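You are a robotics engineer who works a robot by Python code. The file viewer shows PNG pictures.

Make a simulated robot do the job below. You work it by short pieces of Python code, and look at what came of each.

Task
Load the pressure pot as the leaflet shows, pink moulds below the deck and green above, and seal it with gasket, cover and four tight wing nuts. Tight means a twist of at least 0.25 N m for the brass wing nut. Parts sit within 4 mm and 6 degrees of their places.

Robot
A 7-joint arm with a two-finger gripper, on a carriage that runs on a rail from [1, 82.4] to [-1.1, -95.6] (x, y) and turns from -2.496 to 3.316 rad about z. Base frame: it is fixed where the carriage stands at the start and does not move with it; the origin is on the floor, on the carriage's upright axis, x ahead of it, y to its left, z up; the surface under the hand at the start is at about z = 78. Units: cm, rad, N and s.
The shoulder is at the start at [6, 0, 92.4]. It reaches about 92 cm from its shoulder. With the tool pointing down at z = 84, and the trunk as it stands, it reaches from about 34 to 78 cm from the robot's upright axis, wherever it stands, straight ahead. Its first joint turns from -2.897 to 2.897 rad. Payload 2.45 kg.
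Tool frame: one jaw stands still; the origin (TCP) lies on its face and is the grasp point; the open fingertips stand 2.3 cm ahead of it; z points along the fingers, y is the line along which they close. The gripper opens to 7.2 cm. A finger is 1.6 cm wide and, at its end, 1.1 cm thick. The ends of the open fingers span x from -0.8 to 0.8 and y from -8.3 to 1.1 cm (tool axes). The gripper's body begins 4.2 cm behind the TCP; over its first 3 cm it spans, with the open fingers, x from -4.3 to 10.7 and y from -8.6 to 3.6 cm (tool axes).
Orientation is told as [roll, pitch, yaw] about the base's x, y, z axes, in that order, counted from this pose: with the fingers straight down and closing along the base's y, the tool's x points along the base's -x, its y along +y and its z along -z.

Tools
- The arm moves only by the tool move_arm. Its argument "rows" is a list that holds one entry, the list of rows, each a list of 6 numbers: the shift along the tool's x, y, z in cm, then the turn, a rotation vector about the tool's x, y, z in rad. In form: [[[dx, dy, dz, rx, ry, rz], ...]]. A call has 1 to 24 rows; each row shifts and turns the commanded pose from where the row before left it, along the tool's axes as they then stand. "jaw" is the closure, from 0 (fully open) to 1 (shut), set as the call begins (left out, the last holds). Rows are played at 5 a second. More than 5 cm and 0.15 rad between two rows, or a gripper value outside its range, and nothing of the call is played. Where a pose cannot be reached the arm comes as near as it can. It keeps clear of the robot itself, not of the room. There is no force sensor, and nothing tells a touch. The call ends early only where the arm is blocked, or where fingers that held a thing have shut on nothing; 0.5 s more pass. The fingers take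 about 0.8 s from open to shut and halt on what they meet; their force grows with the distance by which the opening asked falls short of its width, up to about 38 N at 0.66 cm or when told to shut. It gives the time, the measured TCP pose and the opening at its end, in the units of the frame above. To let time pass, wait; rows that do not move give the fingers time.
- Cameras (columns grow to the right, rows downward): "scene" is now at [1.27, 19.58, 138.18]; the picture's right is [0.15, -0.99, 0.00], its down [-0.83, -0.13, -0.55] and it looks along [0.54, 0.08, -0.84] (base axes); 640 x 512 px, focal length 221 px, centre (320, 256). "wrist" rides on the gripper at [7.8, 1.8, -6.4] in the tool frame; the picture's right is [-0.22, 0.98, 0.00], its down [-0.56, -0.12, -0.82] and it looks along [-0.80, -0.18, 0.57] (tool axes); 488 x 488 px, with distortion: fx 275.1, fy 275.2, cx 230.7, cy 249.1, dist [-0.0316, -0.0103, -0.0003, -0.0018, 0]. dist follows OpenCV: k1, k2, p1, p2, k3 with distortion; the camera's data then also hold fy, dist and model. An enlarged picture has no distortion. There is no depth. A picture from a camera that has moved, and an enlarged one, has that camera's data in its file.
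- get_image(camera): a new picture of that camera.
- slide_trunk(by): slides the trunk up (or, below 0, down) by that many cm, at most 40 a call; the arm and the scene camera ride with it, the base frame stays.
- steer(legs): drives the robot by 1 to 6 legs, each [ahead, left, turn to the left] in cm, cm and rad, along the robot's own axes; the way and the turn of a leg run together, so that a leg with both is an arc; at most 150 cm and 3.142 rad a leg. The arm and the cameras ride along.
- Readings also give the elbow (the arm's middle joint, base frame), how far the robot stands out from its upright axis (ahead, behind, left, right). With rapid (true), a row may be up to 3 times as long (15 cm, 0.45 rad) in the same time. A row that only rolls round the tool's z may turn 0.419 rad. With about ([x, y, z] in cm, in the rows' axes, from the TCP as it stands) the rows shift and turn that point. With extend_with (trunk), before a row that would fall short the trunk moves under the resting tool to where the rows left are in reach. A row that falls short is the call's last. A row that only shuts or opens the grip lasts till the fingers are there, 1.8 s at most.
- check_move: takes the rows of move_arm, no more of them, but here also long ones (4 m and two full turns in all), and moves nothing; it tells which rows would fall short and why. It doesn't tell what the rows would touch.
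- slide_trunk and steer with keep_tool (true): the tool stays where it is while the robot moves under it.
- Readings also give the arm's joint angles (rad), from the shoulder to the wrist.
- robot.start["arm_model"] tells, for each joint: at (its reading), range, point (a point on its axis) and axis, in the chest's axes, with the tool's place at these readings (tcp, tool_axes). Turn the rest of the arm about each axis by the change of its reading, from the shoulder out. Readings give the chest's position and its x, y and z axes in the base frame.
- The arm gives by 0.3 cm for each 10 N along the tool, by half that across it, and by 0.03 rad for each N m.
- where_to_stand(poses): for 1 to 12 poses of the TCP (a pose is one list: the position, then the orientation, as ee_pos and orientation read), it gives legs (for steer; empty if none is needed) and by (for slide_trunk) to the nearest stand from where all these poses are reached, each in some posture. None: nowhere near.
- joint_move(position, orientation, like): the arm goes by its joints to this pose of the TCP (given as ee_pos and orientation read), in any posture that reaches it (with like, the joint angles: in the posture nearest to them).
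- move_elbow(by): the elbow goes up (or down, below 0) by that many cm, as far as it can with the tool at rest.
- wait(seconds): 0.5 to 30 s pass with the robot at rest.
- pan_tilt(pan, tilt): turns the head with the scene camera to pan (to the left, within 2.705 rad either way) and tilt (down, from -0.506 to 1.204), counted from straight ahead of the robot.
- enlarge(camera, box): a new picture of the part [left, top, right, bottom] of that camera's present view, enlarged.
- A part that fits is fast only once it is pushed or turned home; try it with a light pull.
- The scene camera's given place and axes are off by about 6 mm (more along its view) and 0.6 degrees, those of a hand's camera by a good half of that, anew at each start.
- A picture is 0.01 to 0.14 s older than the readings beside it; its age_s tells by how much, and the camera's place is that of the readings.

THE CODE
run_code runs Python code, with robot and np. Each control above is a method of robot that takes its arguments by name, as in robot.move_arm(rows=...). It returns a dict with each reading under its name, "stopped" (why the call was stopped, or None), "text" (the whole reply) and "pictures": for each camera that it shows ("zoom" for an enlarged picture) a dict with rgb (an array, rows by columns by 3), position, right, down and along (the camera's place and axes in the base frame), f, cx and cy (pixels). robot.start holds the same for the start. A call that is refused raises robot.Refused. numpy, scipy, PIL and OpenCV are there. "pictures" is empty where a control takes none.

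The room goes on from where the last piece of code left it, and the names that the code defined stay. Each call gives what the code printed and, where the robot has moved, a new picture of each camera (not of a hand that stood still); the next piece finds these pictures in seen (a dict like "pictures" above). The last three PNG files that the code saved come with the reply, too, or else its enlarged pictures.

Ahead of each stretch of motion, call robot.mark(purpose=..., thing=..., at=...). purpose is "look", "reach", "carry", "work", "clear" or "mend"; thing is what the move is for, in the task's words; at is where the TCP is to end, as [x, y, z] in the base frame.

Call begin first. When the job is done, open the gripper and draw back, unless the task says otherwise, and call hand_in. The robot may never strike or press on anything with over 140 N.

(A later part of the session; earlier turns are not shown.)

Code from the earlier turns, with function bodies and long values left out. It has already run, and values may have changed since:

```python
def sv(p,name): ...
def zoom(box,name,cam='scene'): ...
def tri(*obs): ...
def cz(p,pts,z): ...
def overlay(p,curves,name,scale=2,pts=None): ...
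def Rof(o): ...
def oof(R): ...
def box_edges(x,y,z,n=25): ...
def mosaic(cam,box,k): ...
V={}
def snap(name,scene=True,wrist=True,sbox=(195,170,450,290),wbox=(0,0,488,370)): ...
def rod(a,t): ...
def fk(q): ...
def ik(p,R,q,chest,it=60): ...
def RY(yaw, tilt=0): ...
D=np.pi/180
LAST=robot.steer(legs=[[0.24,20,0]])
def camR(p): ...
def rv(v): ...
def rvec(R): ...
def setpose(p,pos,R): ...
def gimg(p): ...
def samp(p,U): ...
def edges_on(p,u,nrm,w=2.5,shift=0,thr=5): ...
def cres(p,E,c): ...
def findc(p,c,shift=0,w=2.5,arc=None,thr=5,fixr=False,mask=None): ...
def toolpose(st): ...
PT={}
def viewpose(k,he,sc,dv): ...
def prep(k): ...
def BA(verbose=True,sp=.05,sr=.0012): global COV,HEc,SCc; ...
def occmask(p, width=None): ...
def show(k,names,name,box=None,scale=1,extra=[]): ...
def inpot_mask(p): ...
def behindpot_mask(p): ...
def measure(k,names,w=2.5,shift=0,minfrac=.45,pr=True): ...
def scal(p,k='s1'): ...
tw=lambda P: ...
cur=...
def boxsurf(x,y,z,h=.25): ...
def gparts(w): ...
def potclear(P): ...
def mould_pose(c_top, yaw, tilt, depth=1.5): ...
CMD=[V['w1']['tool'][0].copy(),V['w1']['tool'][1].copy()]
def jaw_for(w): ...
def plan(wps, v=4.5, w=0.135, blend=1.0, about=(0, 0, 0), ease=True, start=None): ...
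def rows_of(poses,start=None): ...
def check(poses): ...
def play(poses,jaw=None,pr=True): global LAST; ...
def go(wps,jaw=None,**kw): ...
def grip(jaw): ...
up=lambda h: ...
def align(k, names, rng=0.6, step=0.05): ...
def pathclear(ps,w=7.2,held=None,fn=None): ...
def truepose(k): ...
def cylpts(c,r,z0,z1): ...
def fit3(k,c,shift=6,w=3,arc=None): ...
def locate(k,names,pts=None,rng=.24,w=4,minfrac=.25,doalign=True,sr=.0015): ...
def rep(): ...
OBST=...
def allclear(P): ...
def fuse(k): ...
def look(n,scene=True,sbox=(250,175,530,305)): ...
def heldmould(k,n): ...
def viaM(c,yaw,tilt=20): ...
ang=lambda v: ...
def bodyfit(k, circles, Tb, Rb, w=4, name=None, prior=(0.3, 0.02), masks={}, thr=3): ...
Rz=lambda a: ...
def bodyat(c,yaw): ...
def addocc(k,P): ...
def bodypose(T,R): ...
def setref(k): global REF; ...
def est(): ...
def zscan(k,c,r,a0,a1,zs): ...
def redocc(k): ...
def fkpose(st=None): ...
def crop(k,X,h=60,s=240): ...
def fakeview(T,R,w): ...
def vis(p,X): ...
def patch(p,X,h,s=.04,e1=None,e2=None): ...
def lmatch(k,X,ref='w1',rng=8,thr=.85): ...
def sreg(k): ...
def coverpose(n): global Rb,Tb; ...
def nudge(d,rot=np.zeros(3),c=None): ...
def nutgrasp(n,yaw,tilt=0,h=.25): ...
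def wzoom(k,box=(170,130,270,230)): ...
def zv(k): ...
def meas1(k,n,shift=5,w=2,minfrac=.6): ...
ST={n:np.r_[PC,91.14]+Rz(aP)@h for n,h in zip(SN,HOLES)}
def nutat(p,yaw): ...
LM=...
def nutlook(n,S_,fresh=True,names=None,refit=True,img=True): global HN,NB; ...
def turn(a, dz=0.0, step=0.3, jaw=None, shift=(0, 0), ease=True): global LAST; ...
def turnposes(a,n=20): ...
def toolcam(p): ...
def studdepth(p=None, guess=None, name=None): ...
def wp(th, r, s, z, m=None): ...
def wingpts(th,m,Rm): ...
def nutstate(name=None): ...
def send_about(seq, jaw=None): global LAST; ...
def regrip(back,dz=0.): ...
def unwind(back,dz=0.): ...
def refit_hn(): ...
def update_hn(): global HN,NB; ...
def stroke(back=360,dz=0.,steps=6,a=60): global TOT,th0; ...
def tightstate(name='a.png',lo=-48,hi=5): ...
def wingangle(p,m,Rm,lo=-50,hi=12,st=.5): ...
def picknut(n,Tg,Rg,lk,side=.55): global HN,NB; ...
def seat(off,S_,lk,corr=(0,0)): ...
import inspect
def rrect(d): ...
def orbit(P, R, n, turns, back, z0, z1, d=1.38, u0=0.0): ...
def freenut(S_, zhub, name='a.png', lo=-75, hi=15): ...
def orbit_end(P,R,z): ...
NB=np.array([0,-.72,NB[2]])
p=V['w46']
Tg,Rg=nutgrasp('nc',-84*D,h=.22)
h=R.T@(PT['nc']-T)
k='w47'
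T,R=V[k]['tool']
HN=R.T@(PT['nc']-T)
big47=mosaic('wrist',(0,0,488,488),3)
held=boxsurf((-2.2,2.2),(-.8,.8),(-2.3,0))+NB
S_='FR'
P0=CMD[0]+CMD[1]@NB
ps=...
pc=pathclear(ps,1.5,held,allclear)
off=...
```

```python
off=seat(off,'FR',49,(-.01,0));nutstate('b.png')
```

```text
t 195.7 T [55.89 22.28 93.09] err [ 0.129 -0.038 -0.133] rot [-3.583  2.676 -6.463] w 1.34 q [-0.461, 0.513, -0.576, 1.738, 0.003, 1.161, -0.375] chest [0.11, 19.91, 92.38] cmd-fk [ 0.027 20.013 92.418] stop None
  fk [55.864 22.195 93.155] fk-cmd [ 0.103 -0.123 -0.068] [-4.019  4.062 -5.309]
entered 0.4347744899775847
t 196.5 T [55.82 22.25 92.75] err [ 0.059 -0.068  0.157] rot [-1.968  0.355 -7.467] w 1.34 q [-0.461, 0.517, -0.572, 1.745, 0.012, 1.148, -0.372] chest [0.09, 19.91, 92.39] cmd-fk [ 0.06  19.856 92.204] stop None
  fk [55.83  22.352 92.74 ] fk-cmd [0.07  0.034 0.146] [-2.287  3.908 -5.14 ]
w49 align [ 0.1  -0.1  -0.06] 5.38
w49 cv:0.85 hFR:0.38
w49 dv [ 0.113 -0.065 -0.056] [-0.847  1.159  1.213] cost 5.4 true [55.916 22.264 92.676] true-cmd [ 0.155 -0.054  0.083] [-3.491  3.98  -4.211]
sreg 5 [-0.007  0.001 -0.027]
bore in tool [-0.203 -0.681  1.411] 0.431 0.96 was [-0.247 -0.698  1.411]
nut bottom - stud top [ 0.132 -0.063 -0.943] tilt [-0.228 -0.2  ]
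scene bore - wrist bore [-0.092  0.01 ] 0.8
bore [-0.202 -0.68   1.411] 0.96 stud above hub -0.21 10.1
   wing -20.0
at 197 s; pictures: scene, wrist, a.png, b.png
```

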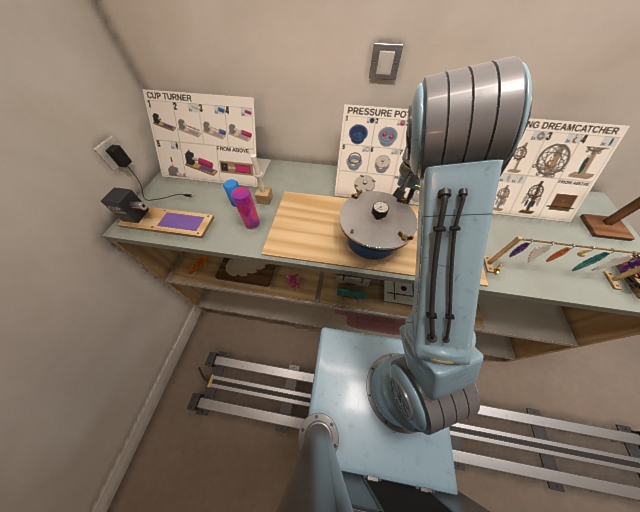

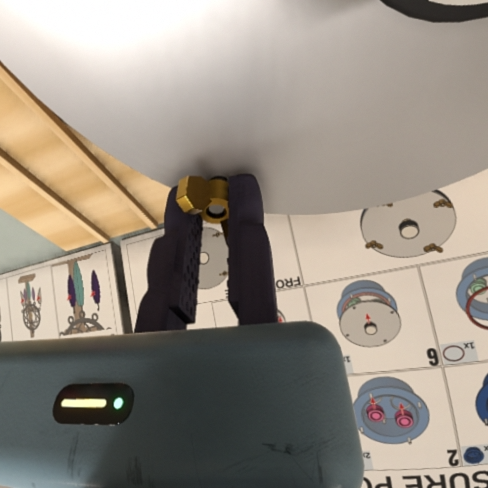

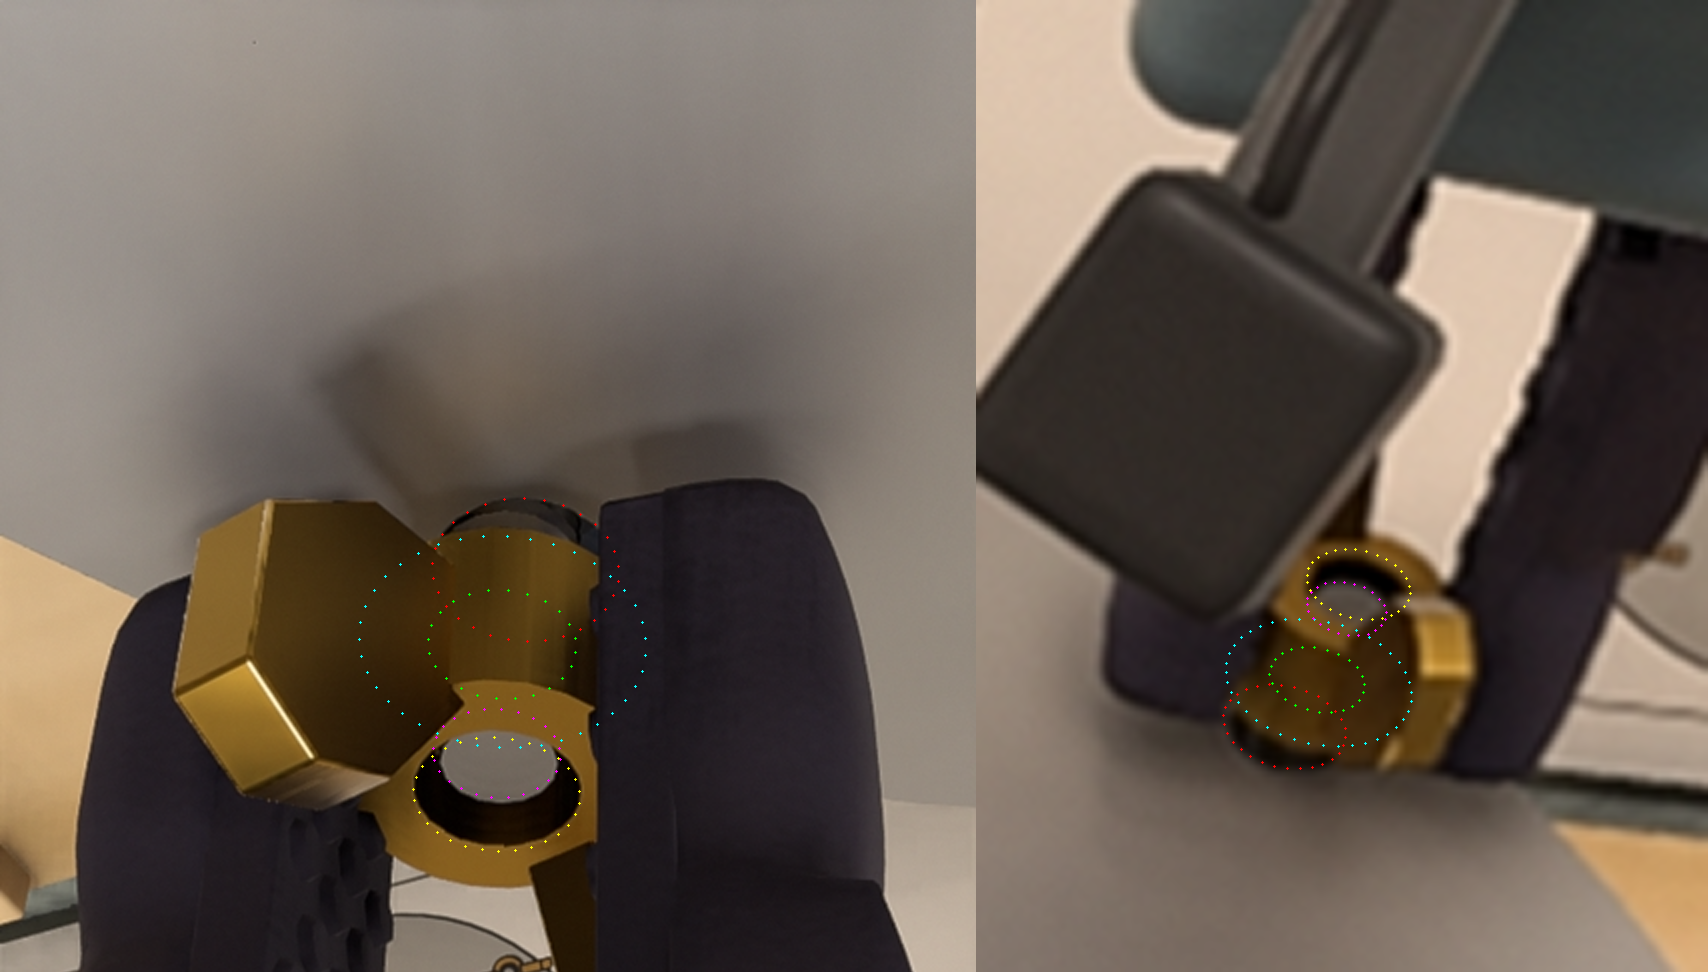

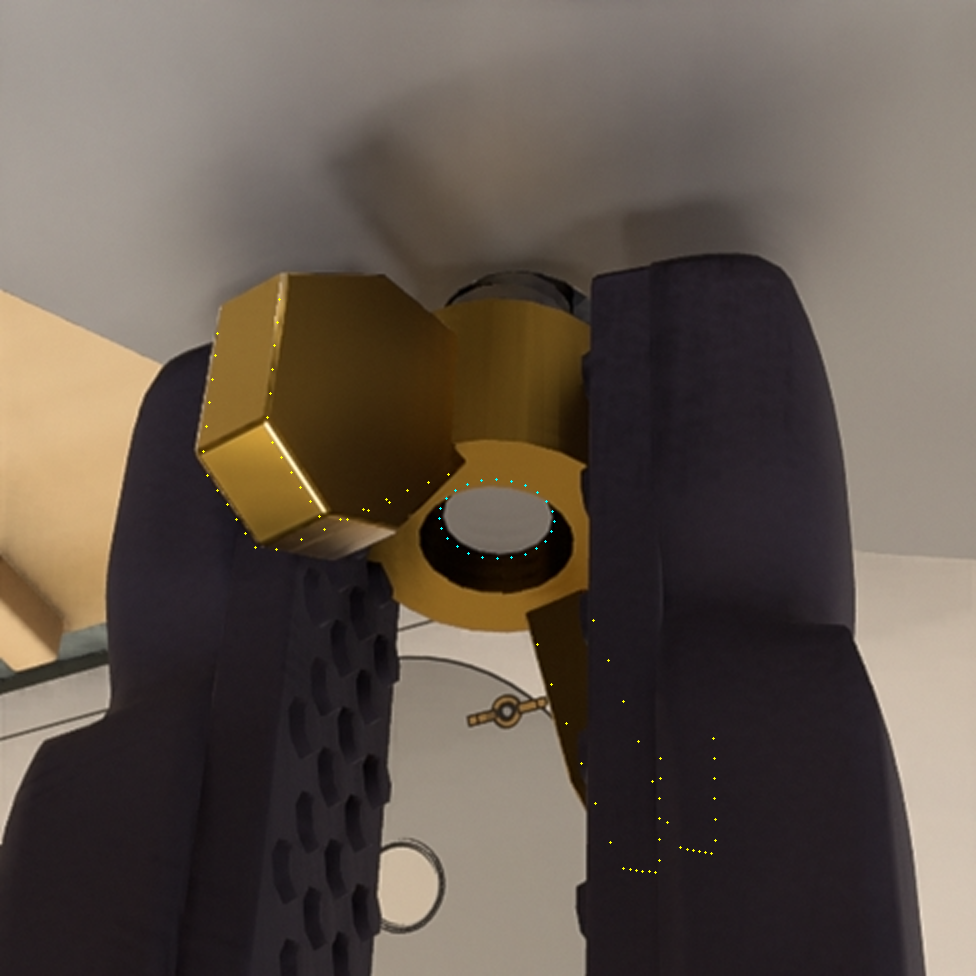

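```python
HN=np.array([-.2,-.69,1.42]);NB=HN+[0,0,1.1];ST['FR'][:2]=[55.94,21.57]
robot.mark(purpose='work',thing='wing nut',at=turnposes(85*D)[-1][0].round(1).tolist())
print(pathclear(turnposes(85*D),1.44,fn=allclear))
turn(85*D,-.03,.265);d,th=nutstate('b.png')
PAX=(CMD[0]+CMD[1]@NB+fkpose()[0]+fkpose()[1]@NB)/2;print(PAX)
o1=[tuple(CMD)]+orbit(PAX,CMD[1],23,2,80*D,92.9,92.8)
o2=orbit(PAX,o1[-1][1],22,1.95,70*D,92.8,92.7)
G=gparts(4.4)['fing'];gc=min(np.hypot(*((G@R.T+T)[:,:2]-[48.78,28.92]).T).min() for T,R in o1+o2)-2.35
pc=pathclear(o1+o2,4.4,fn=allclear);t=check(o1);print(pc,gc,t)
if d>-.2 and gc>.6 and t.startswith('every'):
    robot.mark(purpose='work',thing='wing nut',at=o1[-1][0].round(1).tolist())
    play(o1,jaw_for(4.4));rep();freenut('FR',91.07)
```

```text
{'fing': 0.28, 'body': 3.7, 'cam': 4.03, 'conn': 6.35, 'wrist': 6.51}
t 198.4 yaw -95.0 err [ 0.047 -0.163  0.217] rot [-3.898  1.345  0.061] w 1.34 q [-0.695, 0.679, -1.004, 1.719, 0.265, 1.302, 0.784] stop None
  fk [56.588 21.662 92.715] fk-cmd [ 0.045 -0.08   0.152] [-4.311  2.091  0.34 ]
bore [-0.2   -0.679  1.42 ] 0.95 stud above hub -0.19 8.9
   wing -22.5
[55.858 21.558 90.12 ]
{'fing': 0.31, 'body': 3.68, 'cam': 4.23, 'conn': 5.16, 'wrist': 6.18} 3.7164676877104035 every row is in reach
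t 204.0 T [56.16 23.01 92.96] err [-0.055  0.119  0.16 ] rot [ 3.747  6.242 -1.208] w 4.36 q [-0.483, 0.527, -0.593, 1.733, 0.026, 1.168, -0.3] chest [0.11, 19.91, 92.44] cmd-fk [ 0.339 19.788 92.327] stop None
  fk [56.006 22.993 92.823] fk-cmd [-0.209  0.102  0.023] [ 3.749  8.492 -0.598]
bore [-0.178 -1.33   1.748] pred [-0.321 -1.394  1.748] 1.0 stud above hub 0.02 wing -59.0
at 204 s; pictures: scene, wrist, b.png, a.png
```

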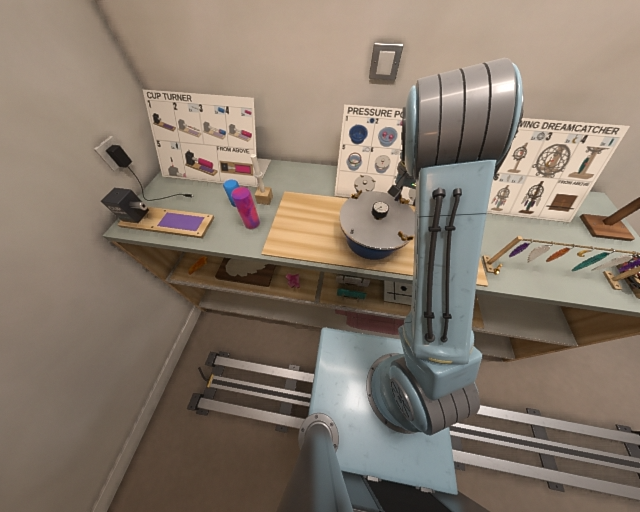

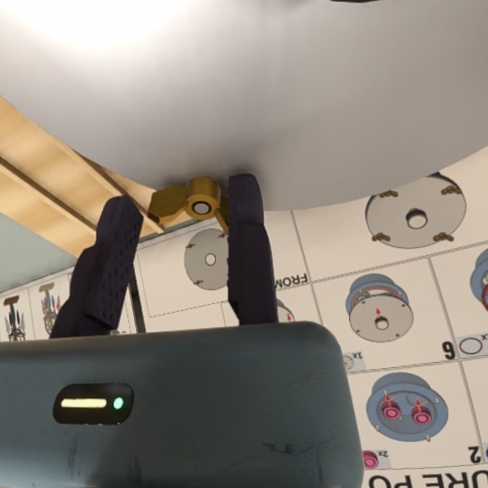

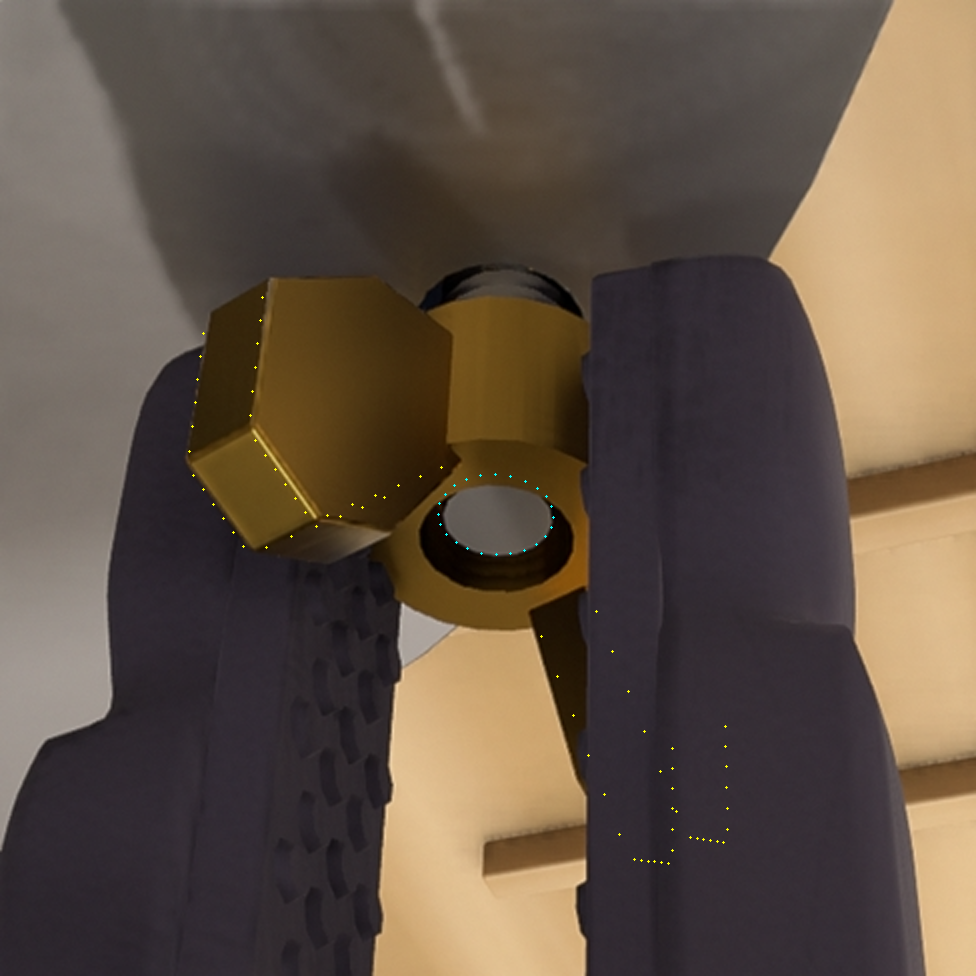

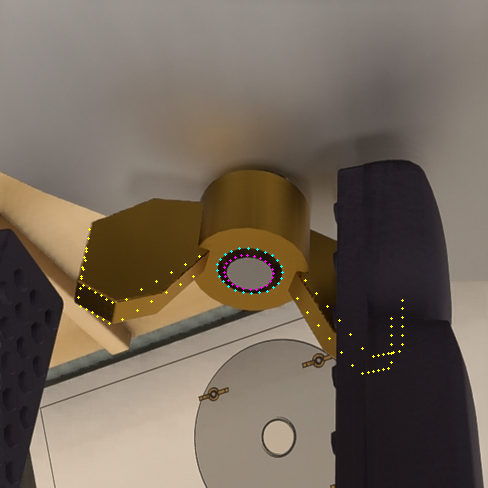

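```python
PAX[0]+=.05
o2=orbit(PAX,CMD[1],22,1.95,62*D,92.8,92.55);o2+=orbit_end(PAX,o2[-1][1],92.48)
robot.mark(purpose='work',thing='wing nut',at=o2[-1][0].round(1).tolist())
play(o2);rep();d,th,h=freenut('FR',90.85)
if abs(h[0])<.3 and -1.1<h[1]<-.6:
    robot.mark(purpose='work',thing='wing nut',at=turnposes(85*D)[-1][0].round(1).tolist())
    grip(1.0);HN=np.array([h[0]*.6,-.70,h[2]]);update_hn();tightstate('b.png');NB=np.array([0,-.72,NB[2]]);print(CMD[0]+CMD[1]@NB,PAX)
```

```text
t 209.1 T [55.09 21.95 92.7 ] err [-0.291 -0.099  0.22 ] rot [-2.97   4.145 -2.307] w 4.36 q [-0.272, 0.461, -0.304, 1.773, -0.134, 1.1, -1.218] chest [0.09, 19.91, 92.37] cmd-fk [ 0.449 19.885 92.184] stop None
  fk [55.063 22.054 92.646] fk-cmd [-0.319  0.005  0.166] [-1.393  7.504 -2.888]
bore [-0.169 -0.923  1.79 ] pred [-0.258 -0.979  1.79 ] 0.71 stud above hub 0.25 wing -46.5
t 210.0 T [55.34 21.85 92.73] err [-0.041 -0.199  0.25 ] rot [-0.682 -0.732  0.695] w 1.38 q [-0.267, 0.461, -0.302, 1.77, -0.129, 1.093, -1.223] chest [0.12, 19.9, 92.37] cmd-fk [ 0.23  20.002 92.11 ] stop None
HN [-0.129 -0.689  1.851] 1.0142 1.0005 0.73
   bore [-0.128 -0.689  1.851] wing -28.0 nut yaw 75.1 lag mrad [ 0.7 -0.2  5.4] 2.0 width 1.38
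[55.908 21.558 89.529] [55.908 21.558 90.12 ]
at 210 s; pictures: scene, wrist, a.png, b.png
```

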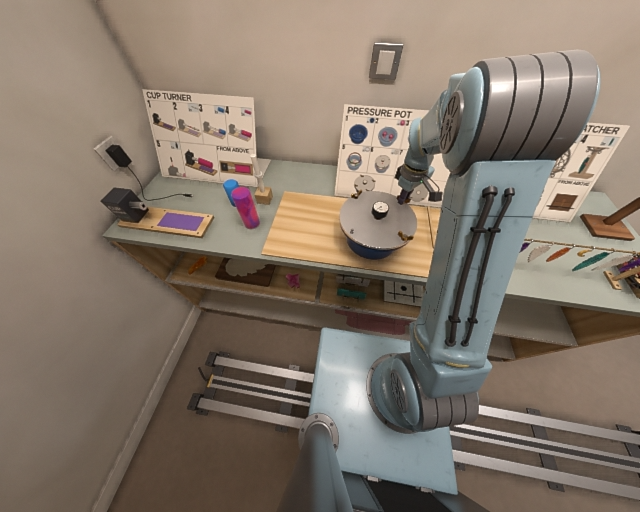

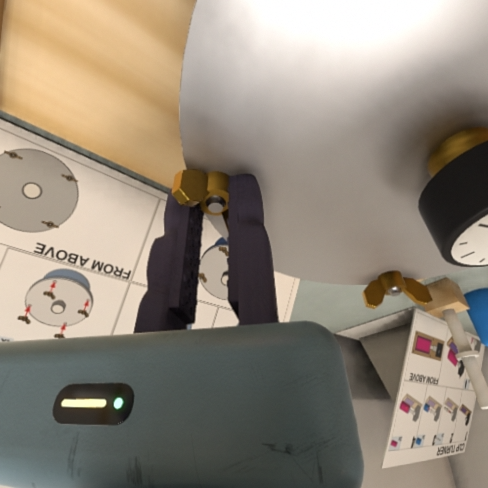

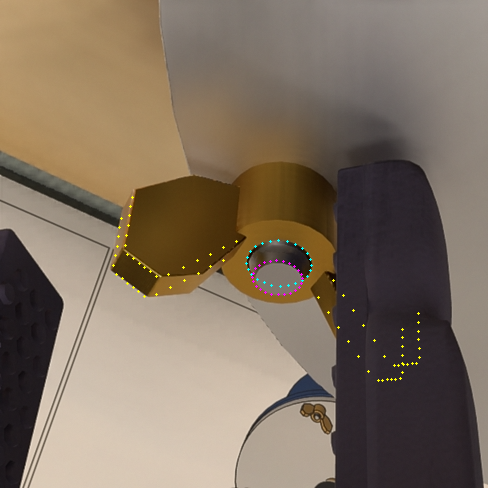

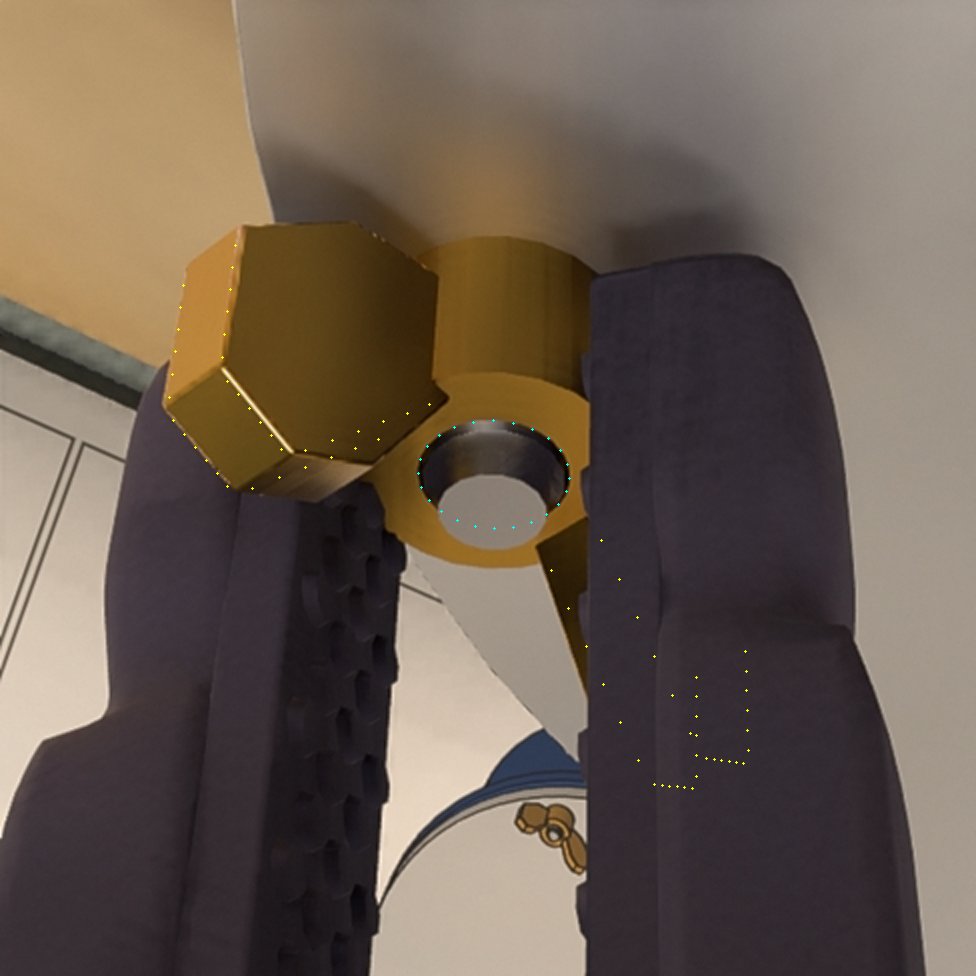

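```python
NB=np.array([-.08,-.71,NB[2]])
turn(76*D,-.02,.22);th,lag=tightstate('a.png');nutstate()
```

```text
t 211.9 yaw -28.5 err [-0.099 -0.103  0.3  ] rot [-4.469  0.17   9.141] w 1.38 q [-0.511, 0.543, -0.654, 1.738, 0.065, 1.161, -0.108] stop None
  fk [56.155 22.261 92.622] fk-cmd [-0.075 -0.022  0.162] [-2.675 -1.051  7.864]
   bore [-0.13  -0.688  1.851] wing -28.0 nut yaw 179.5 lag mrad [ 9.1  7.9 10.1] 9.0 width 1.38
bore [-0.13  -0.688  1.851] 0.73 stud above hub 0.28 6.2
   wing -28.0
at 212 s; pictures: scene, wrist, a.png
```

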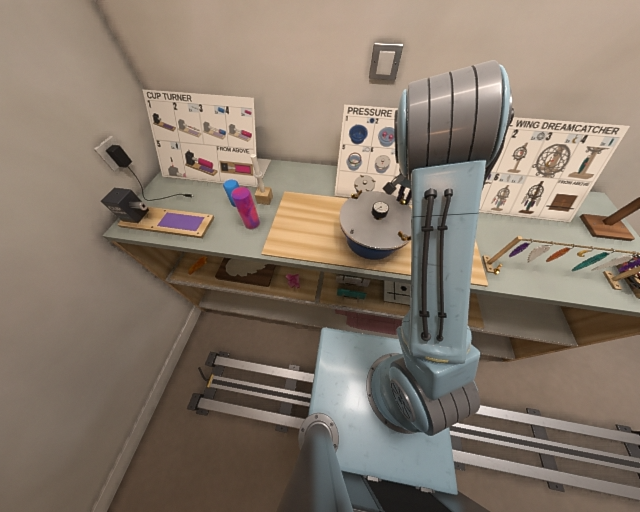

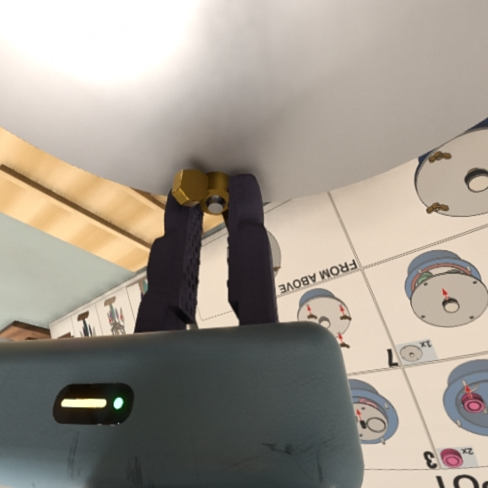

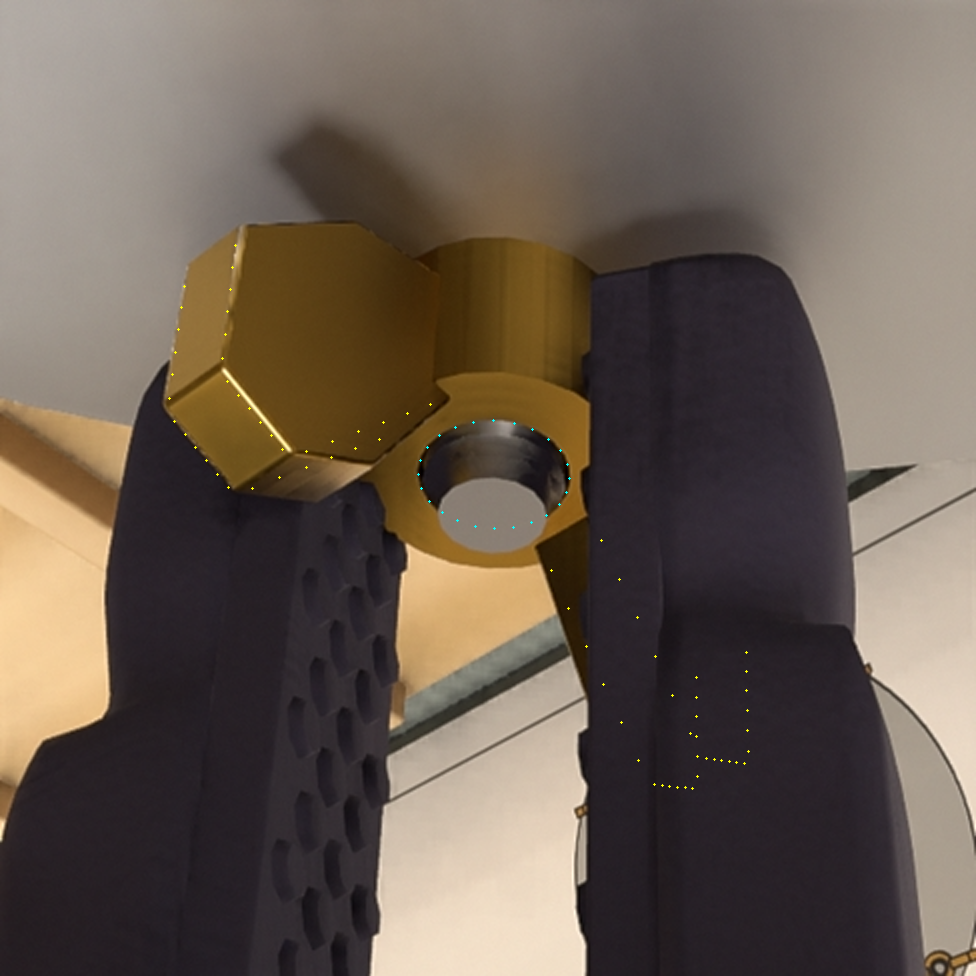

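```python
turn(18*D,0,.08,ease=False);th,lag=tightstate('a.png')
```

```text
t 213.0 yaw -46.4 err [-0.01  -0.146  0.18 ] rot [-3.597 -2.015 10.303] w 1.4 q [-0.572, 0.578, -0.759, 1.731, 0.127, 1.194, 0.127] stop None
  fk [56.338 22.137 92.583] fk-cmd [-0.082 -0.029  0.123] [-2.343  0.188 11.676]
   bore [-0.081 -0.7    1.851] wing -33.0 nut yaw 166.7 lag mrad [10.3 11.7 13.9] 12.0 width 1.4
at 213 s; pictures: scene, wrist, a.png
```

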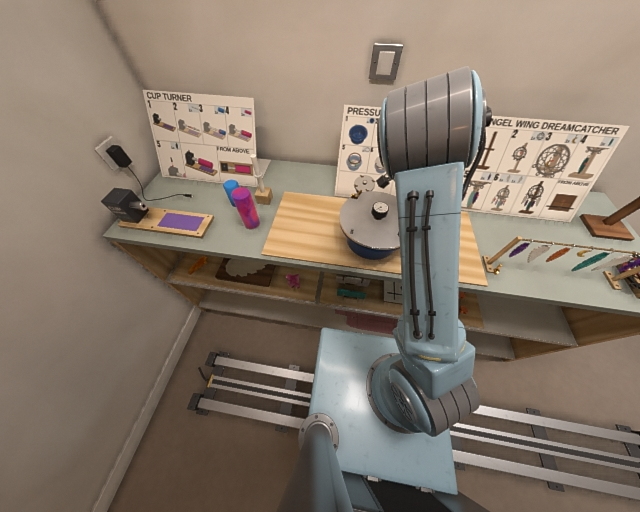

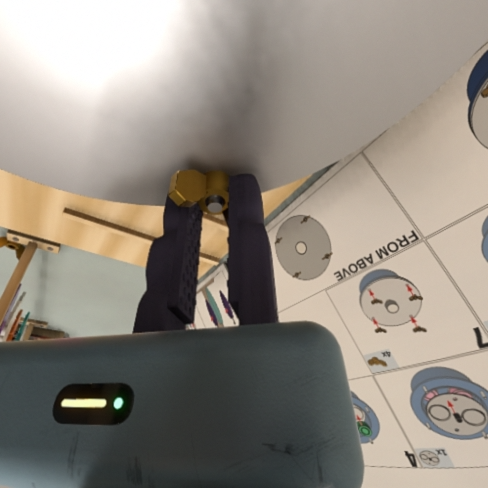

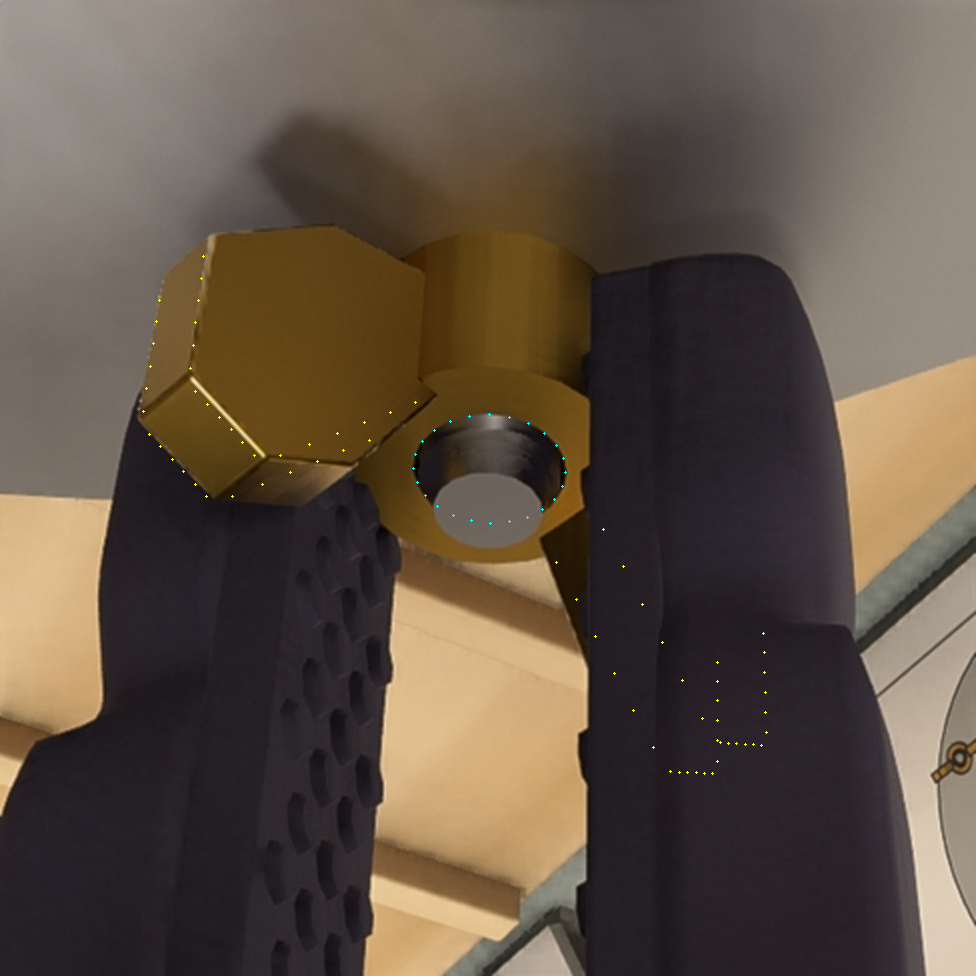

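```python
turn(10*D,0,.06,ease=False);th,lag=tightstate('a.png')
if lag>12:
    robot.mark(purpose='clear',thing='wing nut',at=[57,22.3,96.5]);grip(jaw_for(3.1));rep();th,lag=tightstate('b.png')
```

```text
t 213.9 yaw -56.0 err [ 0.073 -0.067  0.25 ] rot [-3.606  0.013 16.835] w 1.42 q [-0.597, 0.595, -0.805, 1.726, 0.154, 1.211, 0.262] stop None
  fk [56.478 22.077 92.635] fk-cmd [-0.029 -0.     0.175] [-2.492 -1.155 17.32 ]
   bore [-0.063 -0.718  1.851] wing -35.0 nut yaw 159.0 lag mrad [16.8 17.3 19.7] 17.9 width 1.42
t 214.4 T [56.43 22.08 92.61] err [-0.077  0.003  0.15 ] rot [-3.605  0.044 -0.165] w 3.13 q [-0.6, 0.597, -0.81, 1.728, 0.155, 1.213, 0.276] chest [0.1, 19.83, 92.53] cmd-fk [ 0.24  19.928 92.24 ] stop None
  fk [56.397 22.039 92.57 ] fk-cmd [-0.11  -0.038  0.11 ] [-3.779  1.711 -0.14 ]
   bore [-0.2   -0.777  1.851] wing -36.0 nut yaw 159.1 lag mrad [-0.2 -0.1  5.3] 1.7 width 3.13
at 214 s; pictures: scene, wrist, a.png, b.png
```

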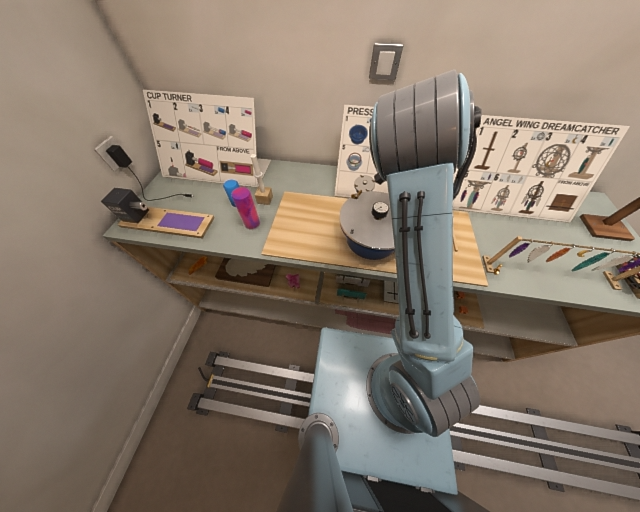

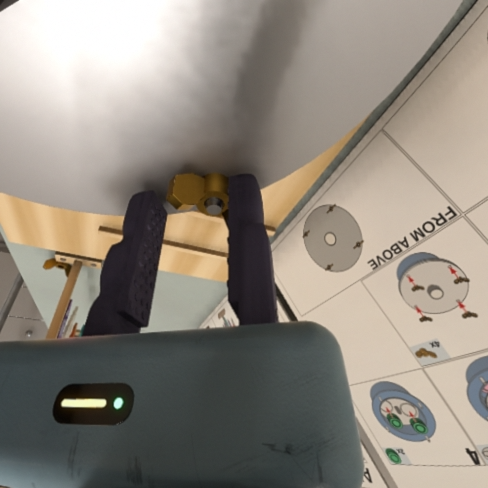

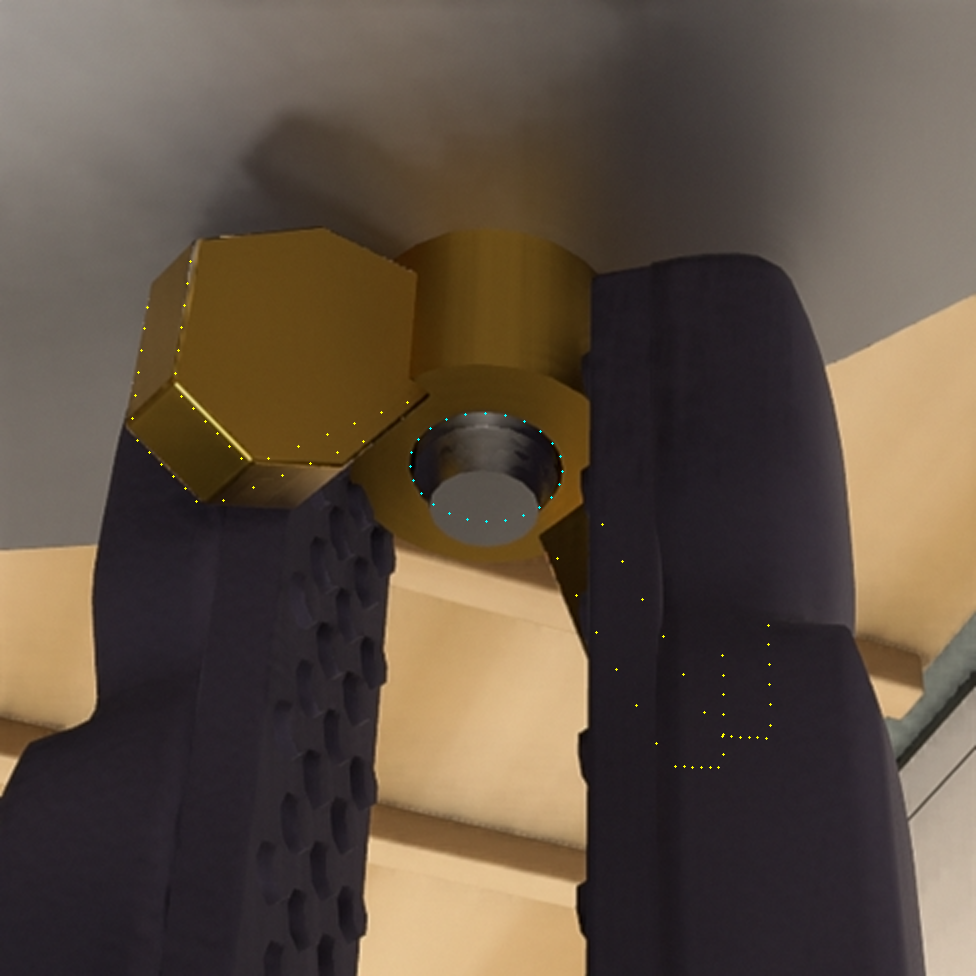

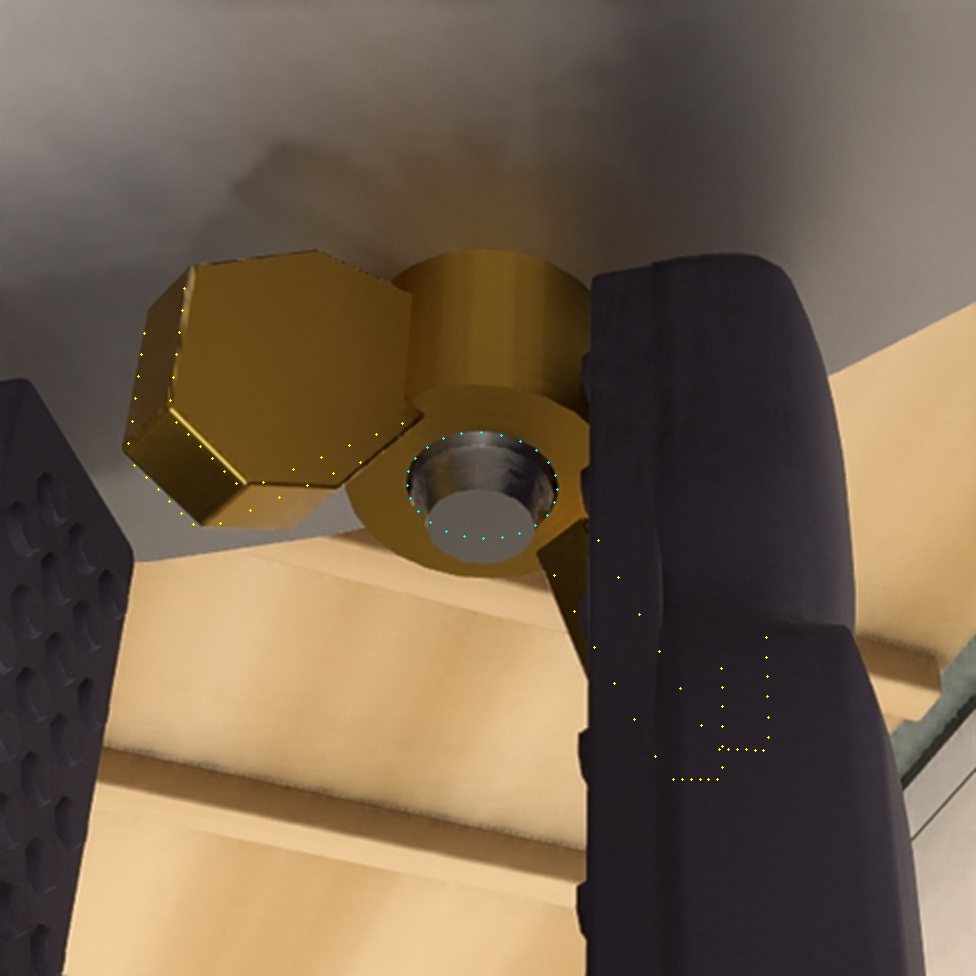

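```python
OBST['nFR']=(ST['FR'][0],ST['FR'][1],2.2,92.1)
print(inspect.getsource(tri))
print(tri([(V['w46'],(1066,866)),(V['w47'],(1272,996))]))
b=dict(big47);setpose(b,V['w47']['position'],camR(V['w47']))
def boxd(P,lo,hi):
    lo,hi=np.array(lo),np.array(hi);q=np.maximum(lo-P,P-hi);return np.linalg.norm(np.maximum(q,0),axis=1)+np.minimum(q.max(1),0)
RACK=dict(post=((44.45,-8.85,78),(45.5,-7.65,91.8)),foot=((41.85,-9.0,77),(47.9,-7.12,78.66)),screw=((42.25,-8.55,77),(43.2,-7.55,78.8)),rod=((44.3,-40,90.7),(45.3,-7.3,91.8)),feathers=((43.7,-40,83),(46,-10.2,91)),board=((36.6,-5.9,77),(60,60,78.88)),table=((35.2,-80,70),(80,80,77.98)))
def boxedges(lo,hi):
    out=[]
    for a in range(3):
        for s in(0,1):
            for t in(0,1):
                p=np.zeros((40,3));o=[i for i in range(3) if i!=a];p[:,a]=np.linspace(lo[a],hi[a],40);p[:,o[0]]=(lo,hi)[s][o[0]];p[:,o[1]]=(lo,hi)[t][o[1]];out.append(p)
    return np.vstack(out)
cur=[boxedges(*RACK[k]) for k in('post','foot','screw','rod','feathers')]
overlay(b,cur,'a.png',1)
p=robot.enlarge(camera='wrist',box=[0,230,110,340])['pictures']['zoom'];sv(p,'b.png')
zoom((470,215,570,295),'c.png')
```

```text
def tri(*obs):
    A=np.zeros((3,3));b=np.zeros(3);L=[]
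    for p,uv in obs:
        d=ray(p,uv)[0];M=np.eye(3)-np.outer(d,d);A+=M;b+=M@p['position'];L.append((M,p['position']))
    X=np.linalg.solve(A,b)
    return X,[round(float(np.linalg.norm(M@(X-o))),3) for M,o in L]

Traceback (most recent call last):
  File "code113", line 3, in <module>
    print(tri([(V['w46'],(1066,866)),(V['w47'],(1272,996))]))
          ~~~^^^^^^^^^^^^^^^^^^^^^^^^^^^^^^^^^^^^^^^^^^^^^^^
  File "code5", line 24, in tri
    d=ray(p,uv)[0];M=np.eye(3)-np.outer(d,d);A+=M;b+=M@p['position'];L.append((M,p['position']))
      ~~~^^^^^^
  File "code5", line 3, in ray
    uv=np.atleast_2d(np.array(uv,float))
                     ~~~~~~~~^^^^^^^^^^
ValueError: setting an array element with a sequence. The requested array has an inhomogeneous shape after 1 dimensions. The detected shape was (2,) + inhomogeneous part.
at 214 s; pictures: none, as the robot has not moved
```

```python
print(tri((V['w46'],(1066,866)),(V['w47'],(1272,996))))
b=dict(big47);setpose(b,V['w47']['position'],camR(V['w47']))
def boxd(P,lo,hi):
    lo,hi=np.array(lo),np.array(hi);q=np.maximum(lo-P,P-hi);return np.linalg.norm(np.maximum(q,0),axis=1)+np.minimum(q.max(1),0)
RACK=dict(post=((44.45,-8.85,78),(45.5,-7.65,91.8)),foot=((41.85,-9.0,77),(47.9,-7.12,78.66)),screw=((42.25,-8.55,77),(43.2,-7.55,78.8)),rod=((44.3,-40,90.7),(45.3,-7.3,91.8)),feathers=((43.7,-40,83),(46,-10.2,91)),board=((36.6,-5.9,77),(60,60,78.88)),table=((35.2,-80,70),(80,80,77.98)))
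def boxedges(lo,hi):
    out=[]
    for a in range(3):
        for s in(0,1):
            for t in(0,1):
                p=np.zeros((40,3));o=[i for i in range(3) if i!=a];p[:,a]=np.linspace(lo[a],hi[a],40);p[:,o[0]]=(lo,hi)[s][o[0]];p[:,o[1]]=(lo,hi)[t][o[1]];out.append(p)
    return np.vstack(out)
cur=[boxedges(*RACK[k]) for k in('post','foot','screw','rod','feathers')]
overlay(b,cur,'a.png',1)
p=robot.enlarge(camera='wrist',box=[0,230,110,340])['pictures']['zoom'];sv(p,'b.png')
zoom((470,215,570,295),'c.png')
```

```text
(array([ 44.95 , -11.436,  83.01 ]), [0.037, 0.037])
at 214 s; pictures: a.png, b.png, c.png
```

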